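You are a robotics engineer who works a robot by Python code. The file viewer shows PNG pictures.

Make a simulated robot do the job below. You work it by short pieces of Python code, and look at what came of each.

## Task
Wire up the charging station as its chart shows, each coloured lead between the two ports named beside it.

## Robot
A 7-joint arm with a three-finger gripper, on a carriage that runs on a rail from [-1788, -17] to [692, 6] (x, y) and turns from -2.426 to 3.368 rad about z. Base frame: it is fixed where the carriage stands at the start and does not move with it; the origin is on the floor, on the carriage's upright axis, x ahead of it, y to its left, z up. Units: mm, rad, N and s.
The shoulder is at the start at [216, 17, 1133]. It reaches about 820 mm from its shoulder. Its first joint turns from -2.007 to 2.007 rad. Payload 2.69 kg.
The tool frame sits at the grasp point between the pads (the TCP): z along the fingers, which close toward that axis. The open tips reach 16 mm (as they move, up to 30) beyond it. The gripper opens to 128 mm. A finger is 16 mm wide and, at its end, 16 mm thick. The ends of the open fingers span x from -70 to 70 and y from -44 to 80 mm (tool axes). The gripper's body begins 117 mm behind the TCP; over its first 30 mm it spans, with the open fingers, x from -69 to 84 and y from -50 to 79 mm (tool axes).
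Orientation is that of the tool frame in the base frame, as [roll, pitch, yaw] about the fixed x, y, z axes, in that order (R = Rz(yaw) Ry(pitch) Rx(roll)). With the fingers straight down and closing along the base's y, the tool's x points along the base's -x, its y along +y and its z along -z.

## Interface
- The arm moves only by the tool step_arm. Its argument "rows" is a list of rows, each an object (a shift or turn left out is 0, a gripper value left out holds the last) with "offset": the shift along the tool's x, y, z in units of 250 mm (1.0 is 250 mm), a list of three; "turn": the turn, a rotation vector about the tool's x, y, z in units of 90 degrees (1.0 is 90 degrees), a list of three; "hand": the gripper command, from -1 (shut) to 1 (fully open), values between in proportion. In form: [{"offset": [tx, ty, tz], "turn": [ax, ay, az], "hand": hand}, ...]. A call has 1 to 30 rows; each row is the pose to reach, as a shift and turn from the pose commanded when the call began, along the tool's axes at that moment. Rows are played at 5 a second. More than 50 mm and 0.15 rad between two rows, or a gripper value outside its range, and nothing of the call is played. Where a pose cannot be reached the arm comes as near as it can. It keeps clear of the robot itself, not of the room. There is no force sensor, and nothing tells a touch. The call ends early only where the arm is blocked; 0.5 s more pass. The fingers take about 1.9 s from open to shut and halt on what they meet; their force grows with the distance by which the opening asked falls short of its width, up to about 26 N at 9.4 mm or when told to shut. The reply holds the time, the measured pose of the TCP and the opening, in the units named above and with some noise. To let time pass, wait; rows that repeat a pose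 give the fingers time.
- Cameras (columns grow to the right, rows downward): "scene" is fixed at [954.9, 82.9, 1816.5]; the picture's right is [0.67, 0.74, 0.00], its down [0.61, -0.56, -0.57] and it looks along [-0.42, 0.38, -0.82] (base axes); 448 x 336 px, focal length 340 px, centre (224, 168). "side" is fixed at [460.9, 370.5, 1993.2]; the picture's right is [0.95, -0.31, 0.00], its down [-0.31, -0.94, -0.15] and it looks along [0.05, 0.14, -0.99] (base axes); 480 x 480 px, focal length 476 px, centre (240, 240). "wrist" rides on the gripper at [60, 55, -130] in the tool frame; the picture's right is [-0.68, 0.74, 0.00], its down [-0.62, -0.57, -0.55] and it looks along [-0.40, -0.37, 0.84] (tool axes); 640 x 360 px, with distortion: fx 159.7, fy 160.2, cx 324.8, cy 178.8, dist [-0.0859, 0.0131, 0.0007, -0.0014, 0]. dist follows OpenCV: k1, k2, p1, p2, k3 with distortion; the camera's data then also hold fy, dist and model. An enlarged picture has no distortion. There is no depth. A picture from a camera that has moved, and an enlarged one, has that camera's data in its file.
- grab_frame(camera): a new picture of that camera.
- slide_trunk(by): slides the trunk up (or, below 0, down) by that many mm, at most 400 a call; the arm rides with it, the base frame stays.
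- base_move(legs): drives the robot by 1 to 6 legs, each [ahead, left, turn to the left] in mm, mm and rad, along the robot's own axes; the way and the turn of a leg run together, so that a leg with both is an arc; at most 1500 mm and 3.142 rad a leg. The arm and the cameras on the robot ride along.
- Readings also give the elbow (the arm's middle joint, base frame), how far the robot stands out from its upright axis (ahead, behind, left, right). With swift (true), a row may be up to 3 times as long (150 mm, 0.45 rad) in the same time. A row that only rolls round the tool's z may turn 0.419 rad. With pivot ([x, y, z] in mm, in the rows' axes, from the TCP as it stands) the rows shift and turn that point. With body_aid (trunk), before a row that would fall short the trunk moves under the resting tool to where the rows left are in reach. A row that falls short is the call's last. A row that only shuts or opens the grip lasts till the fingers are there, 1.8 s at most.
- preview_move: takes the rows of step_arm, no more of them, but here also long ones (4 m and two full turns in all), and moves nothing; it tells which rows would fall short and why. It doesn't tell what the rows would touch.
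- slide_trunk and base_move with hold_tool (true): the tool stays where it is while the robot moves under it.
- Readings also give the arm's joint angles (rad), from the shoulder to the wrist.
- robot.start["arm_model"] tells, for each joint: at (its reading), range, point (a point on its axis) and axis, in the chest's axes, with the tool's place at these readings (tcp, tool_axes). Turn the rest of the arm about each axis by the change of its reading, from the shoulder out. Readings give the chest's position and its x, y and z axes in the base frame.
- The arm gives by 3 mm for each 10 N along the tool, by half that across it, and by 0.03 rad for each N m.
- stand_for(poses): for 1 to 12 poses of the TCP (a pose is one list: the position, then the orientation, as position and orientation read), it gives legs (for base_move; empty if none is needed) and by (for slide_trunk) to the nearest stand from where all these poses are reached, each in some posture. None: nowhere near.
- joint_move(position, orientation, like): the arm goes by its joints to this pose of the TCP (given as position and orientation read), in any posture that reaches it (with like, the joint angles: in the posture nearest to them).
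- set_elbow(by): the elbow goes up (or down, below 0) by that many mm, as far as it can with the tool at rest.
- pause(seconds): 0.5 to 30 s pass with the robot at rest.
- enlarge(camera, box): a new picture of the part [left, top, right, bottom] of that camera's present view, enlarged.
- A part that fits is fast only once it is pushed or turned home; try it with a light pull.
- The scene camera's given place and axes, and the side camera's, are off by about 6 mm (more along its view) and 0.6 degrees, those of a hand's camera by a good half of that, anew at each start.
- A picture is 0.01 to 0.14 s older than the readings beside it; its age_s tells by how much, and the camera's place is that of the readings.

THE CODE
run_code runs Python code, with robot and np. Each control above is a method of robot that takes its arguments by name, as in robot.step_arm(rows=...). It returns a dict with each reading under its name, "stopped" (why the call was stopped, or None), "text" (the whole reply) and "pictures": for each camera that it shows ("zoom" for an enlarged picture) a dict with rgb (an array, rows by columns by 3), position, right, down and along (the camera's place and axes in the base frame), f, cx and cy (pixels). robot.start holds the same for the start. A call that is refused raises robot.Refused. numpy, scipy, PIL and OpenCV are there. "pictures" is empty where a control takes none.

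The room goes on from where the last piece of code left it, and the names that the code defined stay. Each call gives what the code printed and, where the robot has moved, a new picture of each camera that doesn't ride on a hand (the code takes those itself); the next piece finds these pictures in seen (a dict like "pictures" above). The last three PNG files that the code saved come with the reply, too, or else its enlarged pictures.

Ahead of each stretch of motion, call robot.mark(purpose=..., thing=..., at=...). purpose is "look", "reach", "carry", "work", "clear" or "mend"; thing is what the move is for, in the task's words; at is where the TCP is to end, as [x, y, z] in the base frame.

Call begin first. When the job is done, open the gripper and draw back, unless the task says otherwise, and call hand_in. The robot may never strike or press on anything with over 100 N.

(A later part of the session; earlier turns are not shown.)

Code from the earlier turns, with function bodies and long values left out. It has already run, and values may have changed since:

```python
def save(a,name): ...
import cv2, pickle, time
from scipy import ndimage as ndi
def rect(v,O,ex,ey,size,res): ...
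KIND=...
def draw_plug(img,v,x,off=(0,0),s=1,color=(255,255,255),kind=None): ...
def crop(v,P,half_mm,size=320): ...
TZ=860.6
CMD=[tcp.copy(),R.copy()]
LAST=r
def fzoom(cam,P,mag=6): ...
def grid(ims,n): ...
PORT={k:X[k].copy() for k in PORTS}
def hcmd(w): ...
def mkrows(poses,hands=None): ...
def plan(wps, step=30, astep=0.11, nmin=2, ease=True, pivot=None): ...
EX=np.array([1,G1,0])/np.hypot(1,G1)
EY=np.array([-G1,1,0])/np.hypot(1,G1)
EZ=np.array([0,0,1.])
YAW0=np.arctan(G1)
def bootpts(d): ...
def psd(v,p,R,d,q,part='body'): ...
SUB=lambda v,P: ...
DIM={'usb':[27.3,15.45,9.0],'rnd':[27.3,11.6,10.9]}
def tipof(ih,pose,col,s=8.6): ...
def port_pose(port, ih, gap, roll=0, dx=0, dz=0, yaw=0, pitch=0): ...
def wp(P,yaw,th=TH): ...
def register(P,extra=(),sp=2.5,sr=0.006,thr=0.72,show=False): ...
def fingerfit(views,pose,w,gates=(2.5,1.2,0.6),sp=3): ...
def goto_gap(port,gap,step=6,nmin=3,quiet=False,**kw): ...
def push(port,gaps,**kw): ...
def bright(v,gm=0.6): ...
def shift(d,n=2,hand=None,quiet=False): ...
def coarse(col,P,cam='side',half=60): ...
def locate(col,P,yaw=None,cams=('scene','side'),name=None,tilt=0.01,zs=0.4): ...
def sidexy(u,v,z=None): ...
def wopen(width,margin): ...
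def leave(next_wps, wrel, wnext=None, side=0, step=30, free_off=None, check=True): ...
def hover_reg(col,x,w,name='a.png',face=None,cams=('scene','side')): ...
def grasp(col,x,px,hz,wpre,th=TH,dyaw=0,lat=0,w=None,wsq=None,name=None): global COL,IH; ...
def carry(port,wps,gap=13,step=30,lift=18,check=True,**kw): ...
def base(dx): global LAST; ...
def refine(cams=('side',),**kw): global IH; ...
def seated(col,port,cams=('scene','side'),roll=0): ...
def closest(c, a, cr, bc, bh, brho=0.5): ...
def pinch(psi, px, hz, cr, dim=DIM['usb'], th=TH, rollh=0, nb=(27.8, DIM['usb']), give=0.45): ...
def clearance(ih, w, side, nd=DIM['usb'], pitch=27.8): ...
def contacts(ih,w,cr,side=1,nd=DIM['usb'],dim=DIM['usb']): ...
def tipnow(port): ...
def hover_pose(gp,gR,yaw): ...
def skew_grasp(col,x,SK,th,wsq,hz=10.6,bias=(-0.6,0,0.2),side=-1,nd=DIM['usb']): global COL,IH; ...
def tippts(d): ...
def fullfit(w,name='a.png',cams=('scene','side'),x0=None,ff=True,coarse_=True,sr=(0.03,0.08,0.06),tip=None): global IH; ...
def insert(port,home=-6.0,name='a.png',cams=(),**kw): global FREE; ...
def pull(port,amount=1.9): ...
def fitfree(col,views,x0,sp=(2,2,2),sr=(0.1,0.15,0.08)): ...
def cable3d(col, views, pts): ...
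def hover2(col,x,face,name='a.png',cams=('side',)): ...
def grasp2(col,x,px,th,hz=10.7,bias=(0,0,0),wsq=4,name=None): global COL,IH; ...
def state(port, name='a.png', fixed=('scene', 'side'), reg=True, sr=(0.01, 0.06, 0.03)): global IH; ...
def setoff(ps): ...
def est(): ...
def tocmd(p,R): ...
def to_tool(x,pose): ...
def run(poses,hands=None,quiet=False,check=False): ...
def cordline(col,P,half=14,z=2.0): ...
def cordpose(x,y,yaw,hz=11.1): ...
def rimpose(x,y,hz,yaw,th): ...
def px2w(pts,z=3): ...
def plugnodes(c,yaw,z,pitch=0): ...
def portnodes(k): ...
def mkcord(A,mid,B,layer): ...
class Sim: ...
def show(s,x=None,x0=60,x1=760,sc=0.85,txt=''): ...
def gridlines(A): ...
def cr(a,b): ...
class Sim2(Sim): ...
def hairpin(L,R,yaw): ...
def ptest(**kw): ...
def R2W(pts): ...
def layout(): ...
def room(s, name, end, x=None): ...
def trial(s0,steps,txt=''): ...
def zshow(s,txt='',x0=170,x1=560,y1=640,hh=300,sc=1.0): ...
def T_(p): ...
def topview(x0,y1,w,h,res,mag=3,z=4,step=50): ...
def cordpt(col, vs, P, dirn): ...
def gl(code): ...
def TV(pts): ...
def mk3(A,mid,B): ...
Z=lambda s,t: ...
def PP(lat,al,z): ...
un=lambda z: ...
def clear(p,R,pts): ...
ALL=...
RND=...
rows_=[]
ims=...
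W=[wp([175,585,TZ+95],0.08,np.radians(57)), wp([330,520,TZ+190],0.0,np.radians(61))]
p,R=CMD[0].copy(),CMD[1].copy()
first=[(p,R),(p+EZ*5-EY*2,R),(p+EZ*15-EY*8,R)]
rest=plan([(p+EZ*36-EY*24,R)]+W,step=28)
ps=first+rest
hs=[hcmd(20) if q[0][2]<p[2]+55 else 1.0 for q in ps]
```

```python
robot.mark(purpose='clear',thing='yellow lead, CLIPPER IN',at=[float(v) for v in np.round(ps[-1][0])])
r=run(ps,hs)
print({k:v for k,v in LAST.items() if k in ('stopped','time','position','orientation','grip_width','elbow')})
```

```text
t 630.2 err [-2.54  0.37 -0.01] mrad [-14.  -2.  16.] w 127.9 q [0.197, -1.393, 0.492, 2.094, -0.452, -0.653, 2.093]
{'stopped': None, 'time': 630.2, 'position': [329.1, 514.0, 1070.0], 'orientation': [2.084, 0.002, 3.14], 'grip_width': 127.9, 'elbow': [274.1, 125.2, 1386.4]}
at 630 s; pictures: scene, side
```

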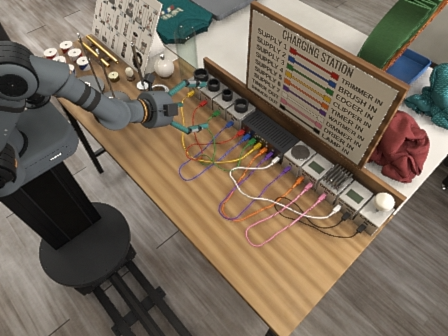

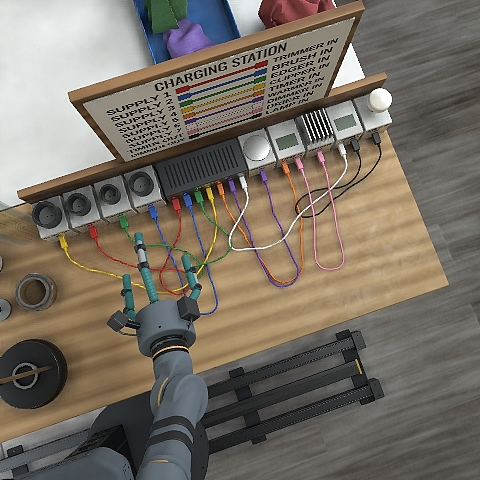

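```python
for col,port in ALL:
    try:
        print(col,port,seated(col,port))
    except Exception as e:
        print(col,port,'err',e)
if ('yellow','CLIPPER') not in ALL: print(seated('yellow','CLIPPER'))
```

```text
[ 78.71,  78.97,  74.95],
        [ 80.65,  81.2 ,  77.  ],
        [ 86.7 ,  87.61,  83.04],
        ...,
        [119.21, 113.01, 102.16],
        [111.03, 105.47,  96.91],
        [103.96,  98.95,  92.  ]],

       [[ 79.97,  80.16,  76.14],
        [ 81.14,  81.59,  77.43],
        [ 86.01,  86.87,  82.42],
        ...,
        [115.13, 109.41,  99.79],
        [104.92,  99.88,  92.53],
        [100.45,  95.89,  89.79]],

       [[ 78.78,  79.03,  75.04],
        [ 80.55,  81.06,  77.06],
        [ 84.79,  85.56,  81.56],
        ...,
        [105.23, 100.34,  92.8 ],
        [ 99.04,  94.69,  89.04],
        [ 98.9 ,  94.78,  89.75]],

       ...,

       [[148.29, 124.68,  98.2 ],
        [148.11, 124.66,  97.82],
        [148.74, 125.39,  97.86],
        ...,
        [213.62, 182.83, 140.45],
        [212.95, 182.73, 139.9 ],
        [212.75, 182.72, 139.74]],

       [[149.09, 125.06,  98.95],
        [148.99, 124.83,  98.47],
        [149.63, 125.64,  98.47],
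        ...,
        [213.24, 183.07, 140.39],
        [212.94, 182.89, 140.09],
        [212.55, 182.54, 139.64]],

       [[148.19, 124.34,  98.33],
        [148.62, 124.4 ,  98.27],
        [149.99, 125.57,  98.79],
        ...,
        [212.67, 182.66, 140.11],
        [212.33, 182.33, 139.78],
        [212.13, 182.13, 139.38]]], shape=(168, 168, 3), dtype=float32), 'teal': array([[False, False, False, ..., False, False, False],
       [False, False, False, ..., False, False, False],
       [False, False, False, ..., False, False, False],
       ...,
       [False, False, False, ..., False, False, False],
       [False, False, False, ..., False, False, False],
       [False, False, False, ..., False, False, False]], shape=(168, 168))}])
CLIPPER yellow front: side -0.04 up -0.01 gap -0.09 ypr [ 0.4   0.79 -0.65] fit 0.06 [90, 93]
(array([121.93, 649.51, 885.84,   0.02,   0.01,  -0.01,  27.3 ,  11.6 ,  10.9 ]), [{'C': array([ 952.52,   78.71, 1821.22]), 'R': array([[ 0.67,  0.74, -0.01],
       [ 0.61, -0.56, -0.57],
       [-0.42,  0.38, -0.82]]), 'f': np.float64(2025.2786554635238), 'cx': np.float64(247.29508590322726), 'cy': np.float64(494.4984954755911), 'rgb': array([[[ 81, 141, 133],
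        [ 79, 140, 132],
        [ 77, 138, 131],
        ...,
        [ 64,  96,  91],
        [ 71, 116, 111],
        [ 67, 117, 112]],

       [[ 78, 139, 130],
        [ 76, 137, 130],
        [ 75, 137, 130],
        ...,
        [ 72, 115, 109],
        [ 67, 118, 112],
        [ 63, 115, 110]],

       [[ 75, 135, 127],
        [ 74, 135, 128],
        [ 72, 135, 128],
        ...,
        [ 65, 115, 110],
        [ 62, 116, 110],
        [ 56, 108, 102]],

       ...,

       [[206, 163,  33],
        [211, 166,  32],
        [209, 166,  44],
        ...,
        [ 84,  64,  43],
        [ 84,  65,  43],
        [ 84,  65,  43]],

       [[201, 158,  30],
        [207, 163,  33],
        [203, 161,  45],
        ...,
        [ 84,  64,  42],
        [ 85,  65,  44],
        [ 84,  65,  43]],

       [[199, 156,  29],
        [206, 163,  35],
        [199, 158,  49],
        ...,
        [ 84,  64,  42],
        [ 83,  63,  42],
        [ 83,  63,  43]]], shape=(103, 103, 3), dtype=uint8), 'lab': array([[[ 78.77, 139.44, 131.4 ],
        [ 77.73, 138.72, 131.11],
        [ 76.3 , 137.86, 130.95],
        ...,
        [ 65.46, 101.32,  96.23],
        [ 67.85, 113.69, 108.36],
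        [ 66.84, 116.11, 110.91]],

       [[ 77.17, 137.95, 129.97],
        [ 76.24, 137.38, 129.95],
        [ 75.02, 136.98, 130.18],
        ...,
        [ 66.88, 107.94, 102.66],
        [ 66.2 , 114.95, 109.34],
        [ 64.22, 115.12, 109.67]],

       [[ 74.9 , 135.56, 128.  ],
        [ 74.1 , 135.44, 128.29],
        [ 72.82, 135.26, 128.7 ],
        ...,
        [ 64.94, 112.68, 107.46],
        [ 62.01, 113.61, 107.91],
        [ 59.02, 111.09, 105.32]],

       ...,

       [[207.48, 163.96,  33.  ],
        [208.58, 164.81,  34.98],
        [202.76, 160.54,  42.9 ],
        ...,
        [ 83.87,  64.21,  42.88],
        [ 84.26,  64.97,  43.28],
        [ 84.27,  65.28,  43.4 ]],

       [[204.17, 160.79,  31.89],
        [205.25, 161.93,  35.37],
        [197.63, 156.23,  44.41],
        ...,
        [ 83.9 ,  64.13,  42.5 ],
        [ 84.17,  64.47,  43.06],
        [ 84.05,  64.59,  43.15]],

       [[202.66, 159.51,  31.74],
        [203.62, 160.75,  36.05],
        [194.57, 153.84,  45.54],
        ...,
        [ 83.87,  63.98,  42.32],
        [ 83.79,  63.89,  42.7 ],
        [ 83.61,  63.86,  42.92]]], shape=(103, 103, 3), dtype=float32), 'teal': array([[ True,  True,  True, ...,  True,  True,  True],
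       [ True,  True,  True, ...,  True,  True,  True],
       [ True,  True,  True, ...,  True,  True,  True],
       ...,
       [False, False, False, ..., False, False, False],
       [False, False, False, ..., False, False, False],
       [False, False, False, ..., False, False, False]], shape=(103, 103))}, {'C': array([ 461.36,  368.66, 1991.5 ]), 'R': array([[ 0.95, -0.31,  0.  ],
       [-0.31, -0.94, -0.15],
       [ 0.05,  0.14, -0.99]]), 'f': np.float64(2854.9247550461273), 'cx': np.float64(1145.5617334808503), 'cy': np.float64(72.46323111689048), 'rgb': array([[[ 65,  64,  62],
        [ 65,  64,  61],
        [ 66,  64,  62],
        ...,
        [128, 115,  99],
        [120, 105,  89],
        [117, 103,  87]],

       [[ 65,  64,  62],
        [ 65,  64,  62],
        [ 64,  64,  61],
        ...,
        [ 62,  48,  33],
        [111,  97,  81],
        [121, 106,  90]],

       [[ 61,  61,  59],
        [ 62,  61,  59],
        [ 61,  61,  59],
        ...,
        [130, 115,  99],
        [120, 105,  89],
        [118, 103,  87]],

       ...,

       [[158, 129,  95],
        [157, 128,  94],
        [156, 128,  93],
        ...,
        [130, 103,  73],
        [132, 103,  73],
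        [131, 102,  72]],

       [[158, 130,  95],
        [157, 129,  94],
        [157, 128,  94],
        ...,
        [131, 103,  73],
        [133, 105,  75],
        [132, 104,  73]],

       [[156, 128,  94],
        [158, 129,  95],
        [157, 128,  94],
        ...,
        [131, 104,  73],
        [131, 104,  73],
        [132, 104,  74]]], shape=(174, 174, 3), dtype=uint8), 'lab': array([[[ 64.93,  63.94,  61.7 ],
        [ 64.96,  63.94,  61.52],
        [ 64.89,  63.91,  61.35],
        ...,
        [ 99.39,  85.7 ,  70.15],
        [113.27,  98.96,  83.05],
        [117.35, 102.87,  86.88]],

       [[ 64.2 ,  63.34,  61.24],
        [ 64.16,  63.35,  61.1 ],
        [ 63.88,  63.45,  60.91],
        ...,
        [ 92.7 ,  78.69,  63.2 ],
        [110.31,  95.9 ,  80.04],
        [116.99, 102.37,  86.38]],

       [[ 61.6 ,  61.25,  59.23],
        [ 61.62,  61.28,  59.19],
        [ 61.25,  61.35,  59.07],
        ...,
        [114.97, 100.61,  84.86],
        [116.81, 102.04,  86.21],
        [117.92, 103.02,  87.12]],

       ...,

       [[157.52, 128.75,  94.53],
        [157.16, 128.5 ,  94.17],
        [156.38, 128.25,  93.56],
        ...,
        [130.48, 102.74,  73.02],
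        [131.27, 102.94,  73.11],
        [131.3 , 102.75,  72.84]],

       [[157.41, 129.1 ,  94.53],
        [157.19, 128.75,  94.24],
        [156.74, 128.25,  93.8 ],
        ...,
        [131.1 , 103.39,  73.24],
        [131.9 , 103.94,  73.67],
        [131.99, 103.88,  73.48]],

       [[157.15, 128.88,  94.48],
        [157.29, 128.74,  94.4 ],
        [156.84, 128.17,  93.87],
        ...,
        [131.15, 103.73,  73.17],
        [131.68, 104.13,  73.59],
        [131.9 , 104.13,  73.65]]], shape=(174, 174, 3), dtype=float32), 'teal': array([[False, False, False, ..., False, False, False],
       [False, False, False, ..., False, False, False],
       [False, False, False, ..., False, False, False],
       ...,
       [False, False, False, ..., False, False, False],
       [False, False, False, ..., False, False, False],
       [False, False, False, ..., False, False, False]], shape=(174, 174))}])
at 630 s; pictures: 1339_zoom.png, 1340_zoom.png, 1341_zoom.png
```

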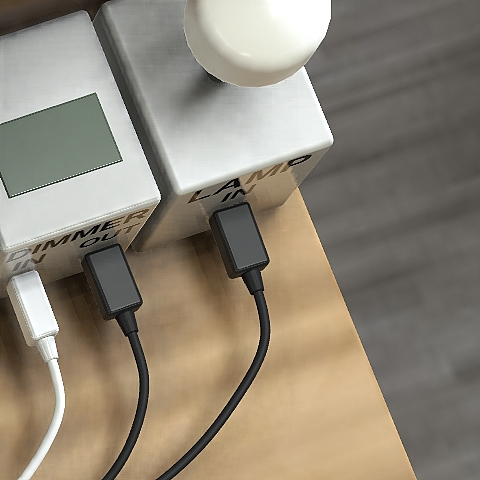

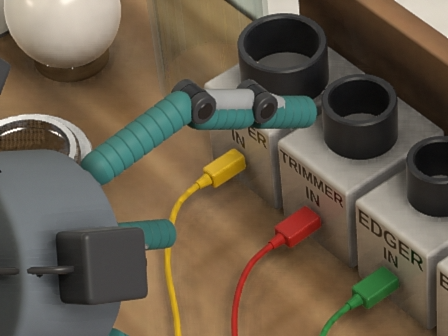

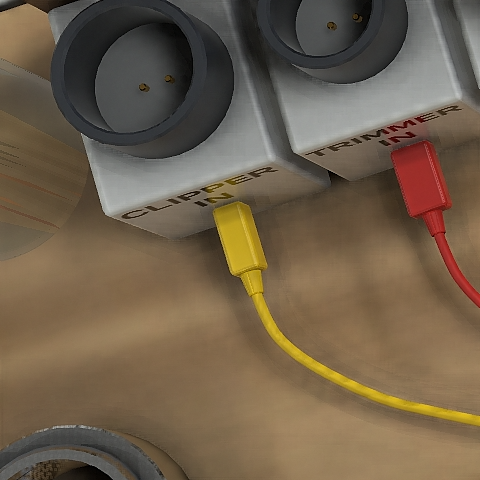

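```python
from PIL import Image
import cv2
def up(a,k): return cv2.resize(a,None,fx=k,fy=k,interpolation=cv2.INTER_CUBIC)
a=robot.start['pictures']['scene']['rgb']; b=robot.grab_frame(camera='scene')['pictures']['scene']['rgb']
Image.fromarray(np.hstack([up(a,2),up(b,2)])).save('cmp_scene.png')
a=robot.start['pictures']['side']['rgb']; b=robot.grab_frame(camera='side')['pictures']['side']['rgb']
Image.fromarray(np.hstack([up(a,2),up(b,2)])).save('cmp_side.png')
w=robot.grab_frame(camera='wrist')['pictures']['wrist']['rgb']
Image.fromarray(up(w,2)).save('wrist_end.png')
```

```text
at 630 s; pictures: cmp_scene.png, cmp_side.png, wrist_end.png
```

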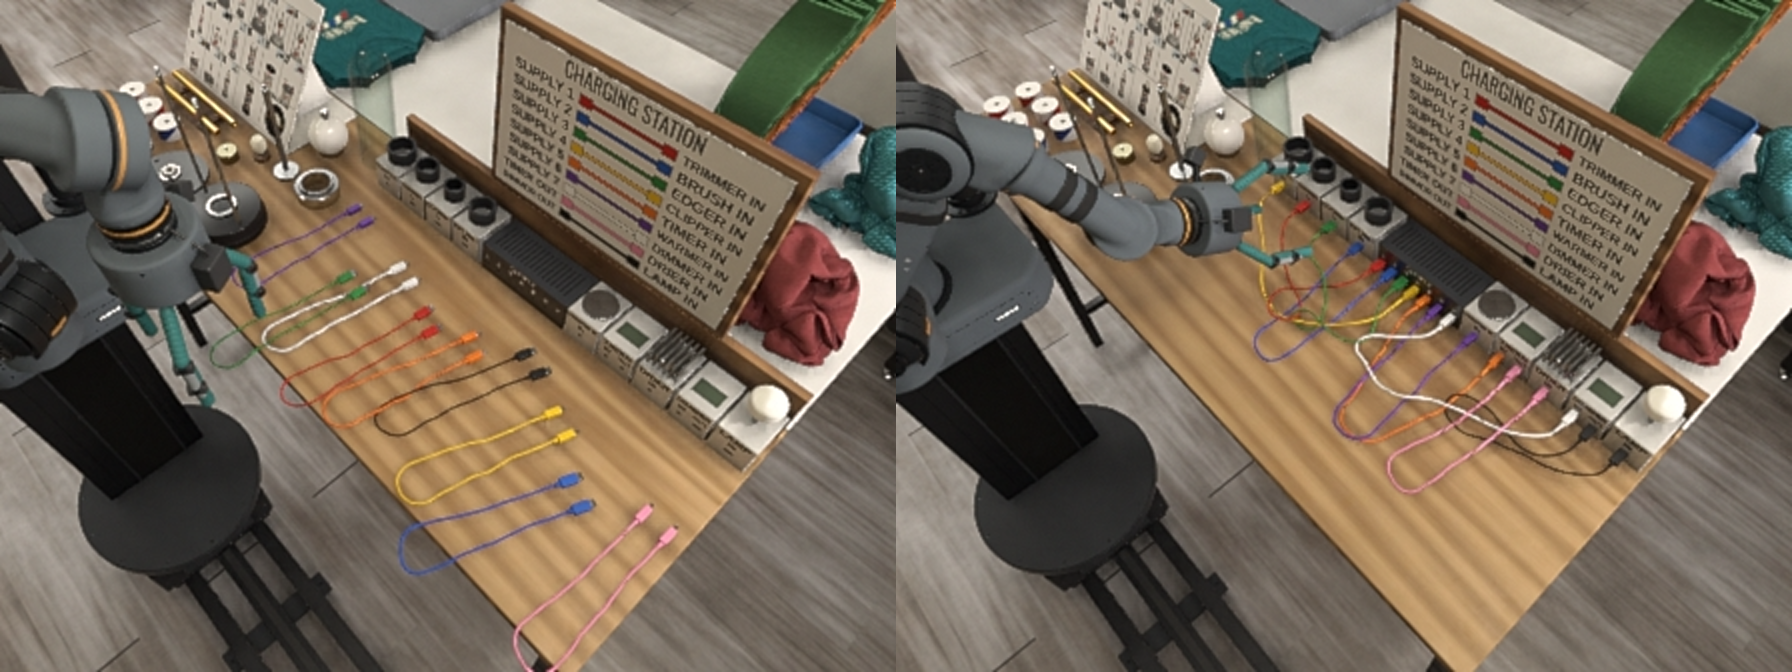

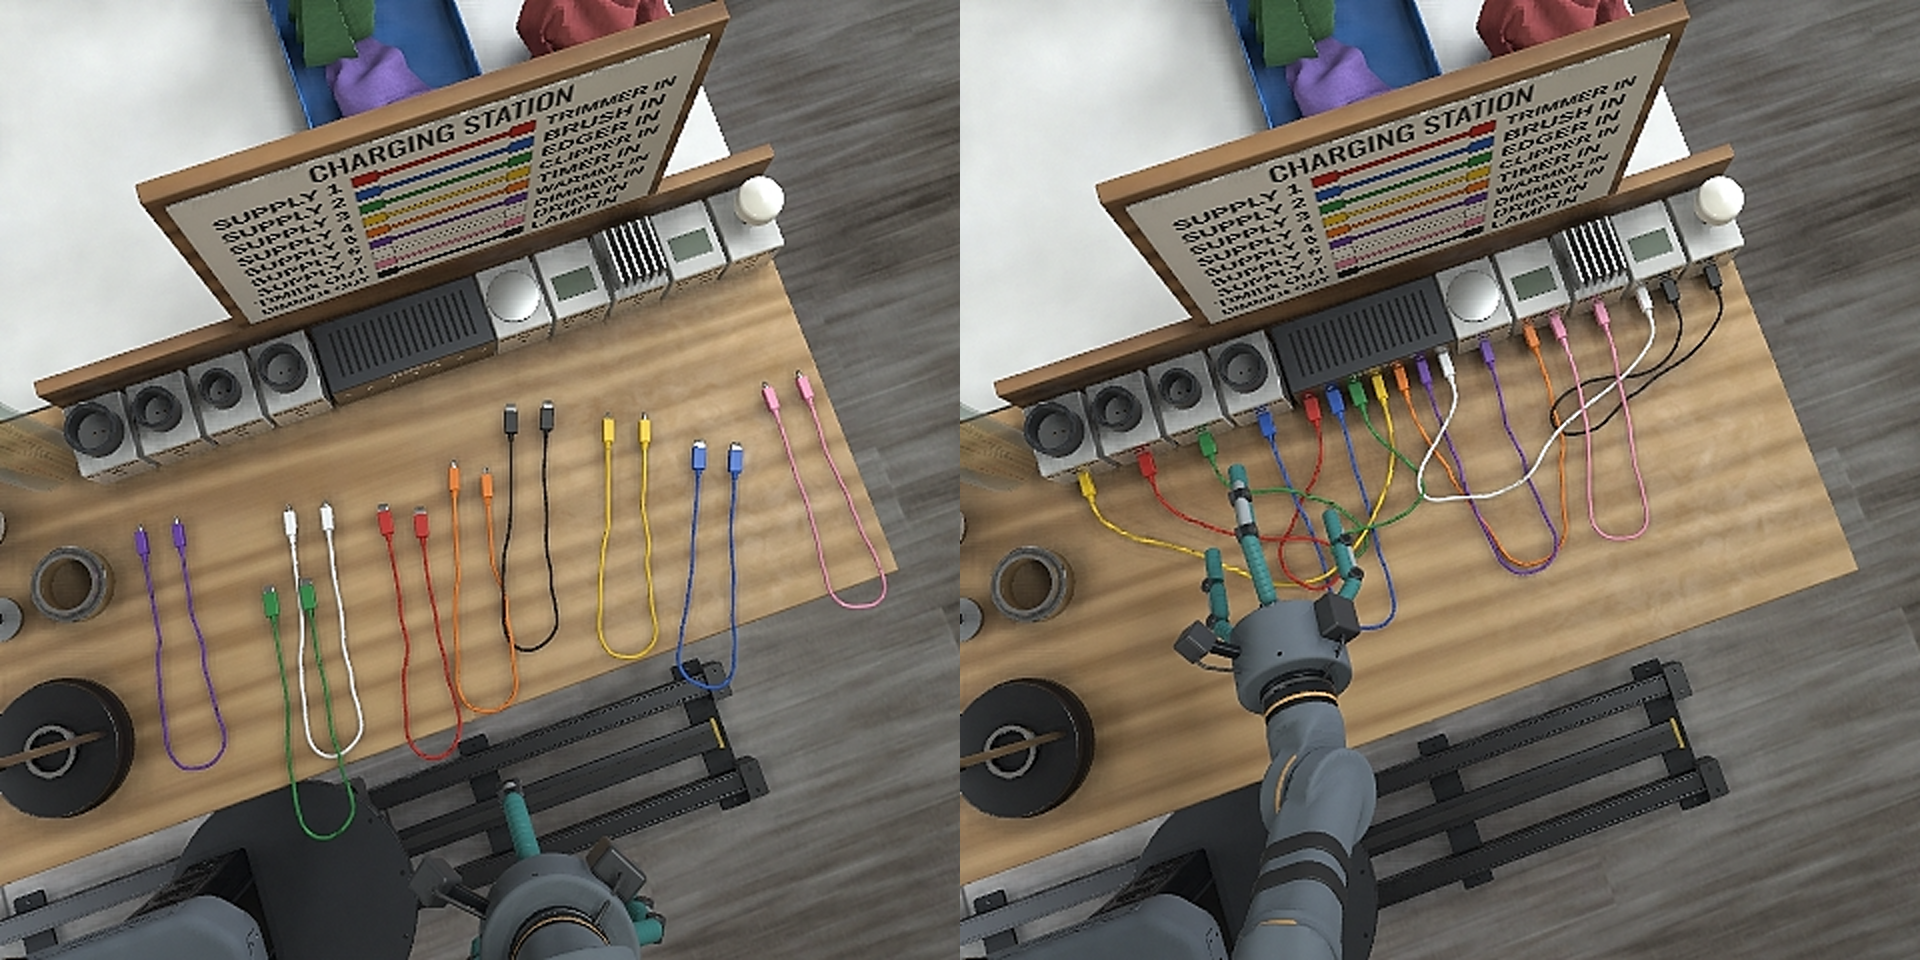

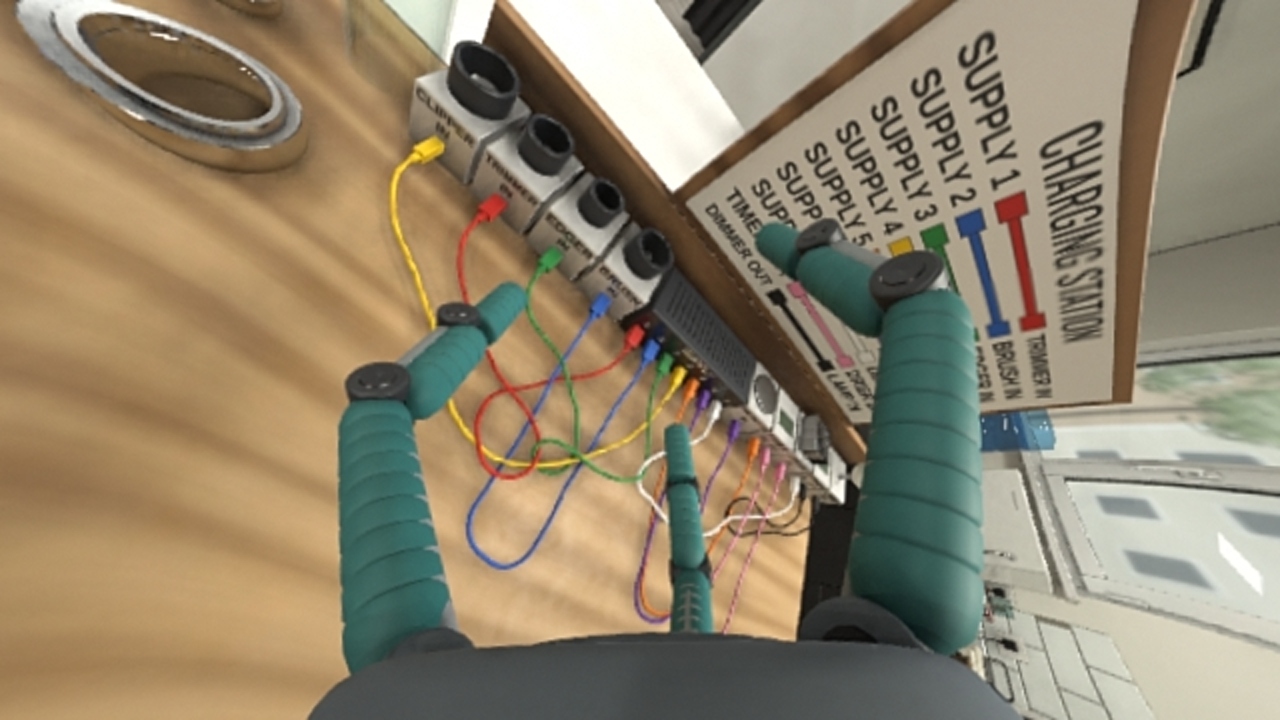

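```python
for col,port in ALL:
    try:
        _=seated(col,port)
    except Exception as e:
        print(col,port,'err',e)
z=robot.enlarge(camera='scene',box=[220,110,300,170])['pictures']['zoom']['rgb']
Image.fromarray(up(z,2)).save('z_supply.png')
z=robot.enlarge(camera='scene',box=[275,150,395,240])['pictures']['zoom']['rgb']
Image.fromarray(up(z,2)).save('z_right.png')
z=robot.enlarge(camera='side',box=[160,160,260,260])['pictures']['zoom']['rgb']
Image.fromarray(up(z,2)).save('z_supply_side.png')
```

```text
TRIMMER red front: side -0.20 up -0.17 gap 0.02 ypr [ 0.45  1.62 -1.57] fit 0.08 [95, 101]
EDGER green front: side -0.32 up -0.32 gap -0.22 ypr [0.47 0.84 4.53] fit 0.10 [92, 99]
BRUSH blue front: side -0.18 up -0.10 gap -0.18 ypr [ 0.01  1.09 -2.42] fit 0.07 [97, 99]
S1 red front: side -0.06 up -0.30 gap -0.00 ypr [-2.79  0.63 -3.14] fit 0.09 [86, 95]
S2 blue front: side 0.24 up -0.07 gap -1.32 ypr [-0.23  2.2  -3.67] fit 0.09 [80, 79]
S3 green front: side -0.06 up -0.13 gap -0.59 ypr [ 0.12  1.69 -4.58] fit 0.08 [84, 76]
S4 yellow front: side -0.15 up -1.14 gap 0.27 ypr [-2.33 -0.57  1.58] fit 0.06 [49, 86]
S5 orange front: side -0.15 up -0.25 gap 0.04 ypr [-1.64  0.77  1.56] fit 0.07 [40, 78]
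S6 purple front: side -0.08 up -0.45 gap -0.57 ypr [-1.41  1.47  2.88] fit 0.09 [81, 73]
S7 white front: side 0.05 up -0.09 gap 0.01 ypr [-0.44  2.41  1.77] fit 0.11 [91, 89]
WARMER purple front: side -0.08 up -0.65 gap 0.08 ypr [-1.85  1.08  2.87] fit 0.08 [89, 91]
TIMERIN orange front: side 0.11 up -0.30 gap -0.06 ypr [0.47 1.47 0.51] fit 0.07 [89, 91]
TIMEROUT pink front: side 0.28 up -0.09 gap 0.03 ypr [ 1.88 -0.14 -0.02] fit 0.08 [91, 91]
DRIER pink front: side 0.08 up -0.31 gap 0.12 ypr [-0.13  1.39 -0.41] fit 0.07 [90, 90]
DIMIN white front: side 0.00 up 0.09 gap -0.06 ypr [-0.88  0.2  -1.58] fit 0.09 [90, 92]
DIMOUT black front: side -0.23 up 0.28 gap 0.08 ypr [0.61 0.41 4.12] fit 0.08 [70, 84]
LAMP black front: side -0.11 up 0.09 gap 0.33 ypr [-1.65  0.04  0.89] fit 0.06 [80, 65]
at 630 s; pictures: z_supply.png, z_right.png, z_supply_side.png
```

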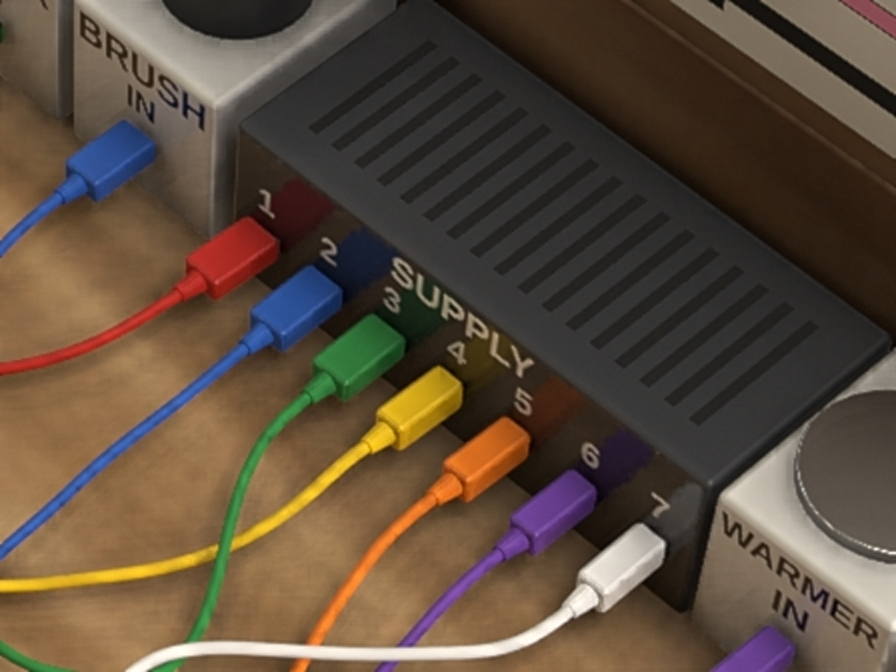

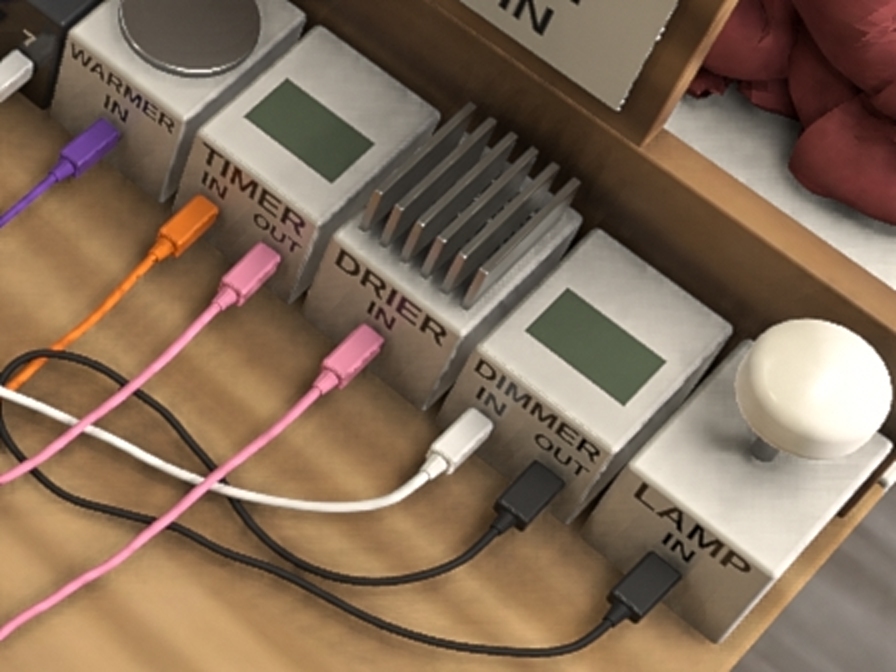

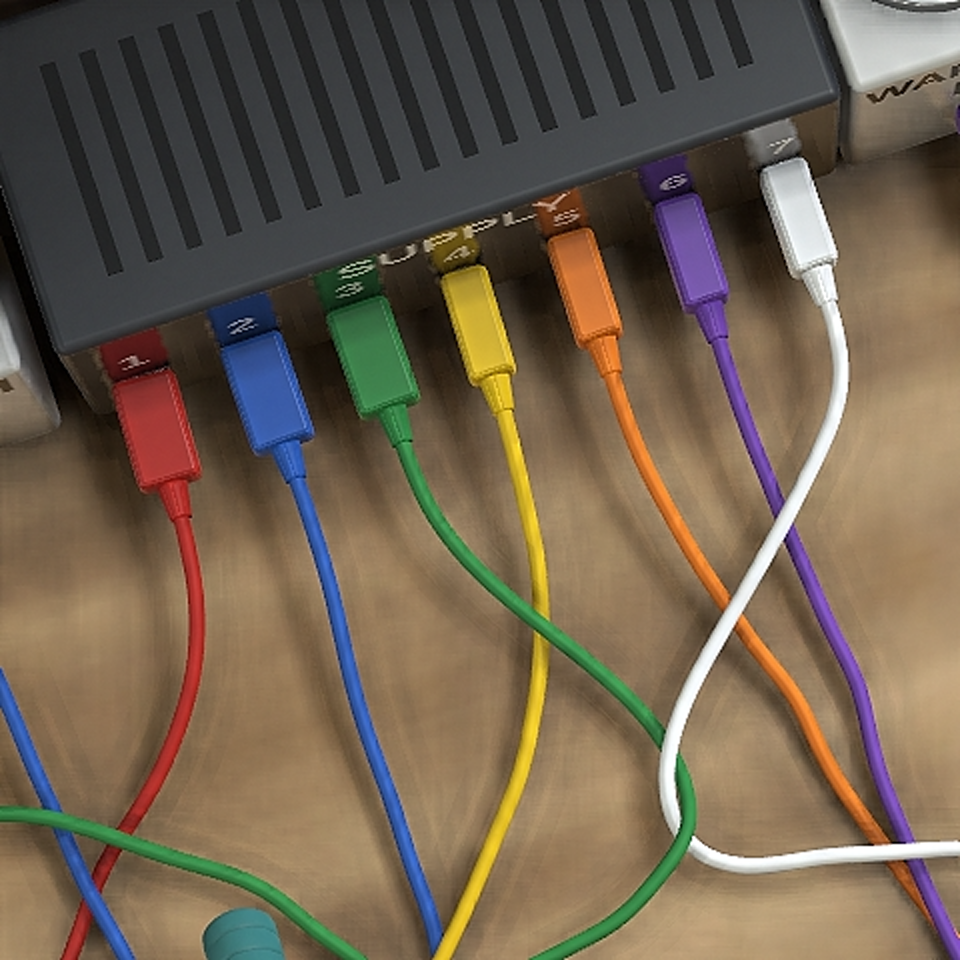

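Request:
hand_in()

```text
Handed in.
```

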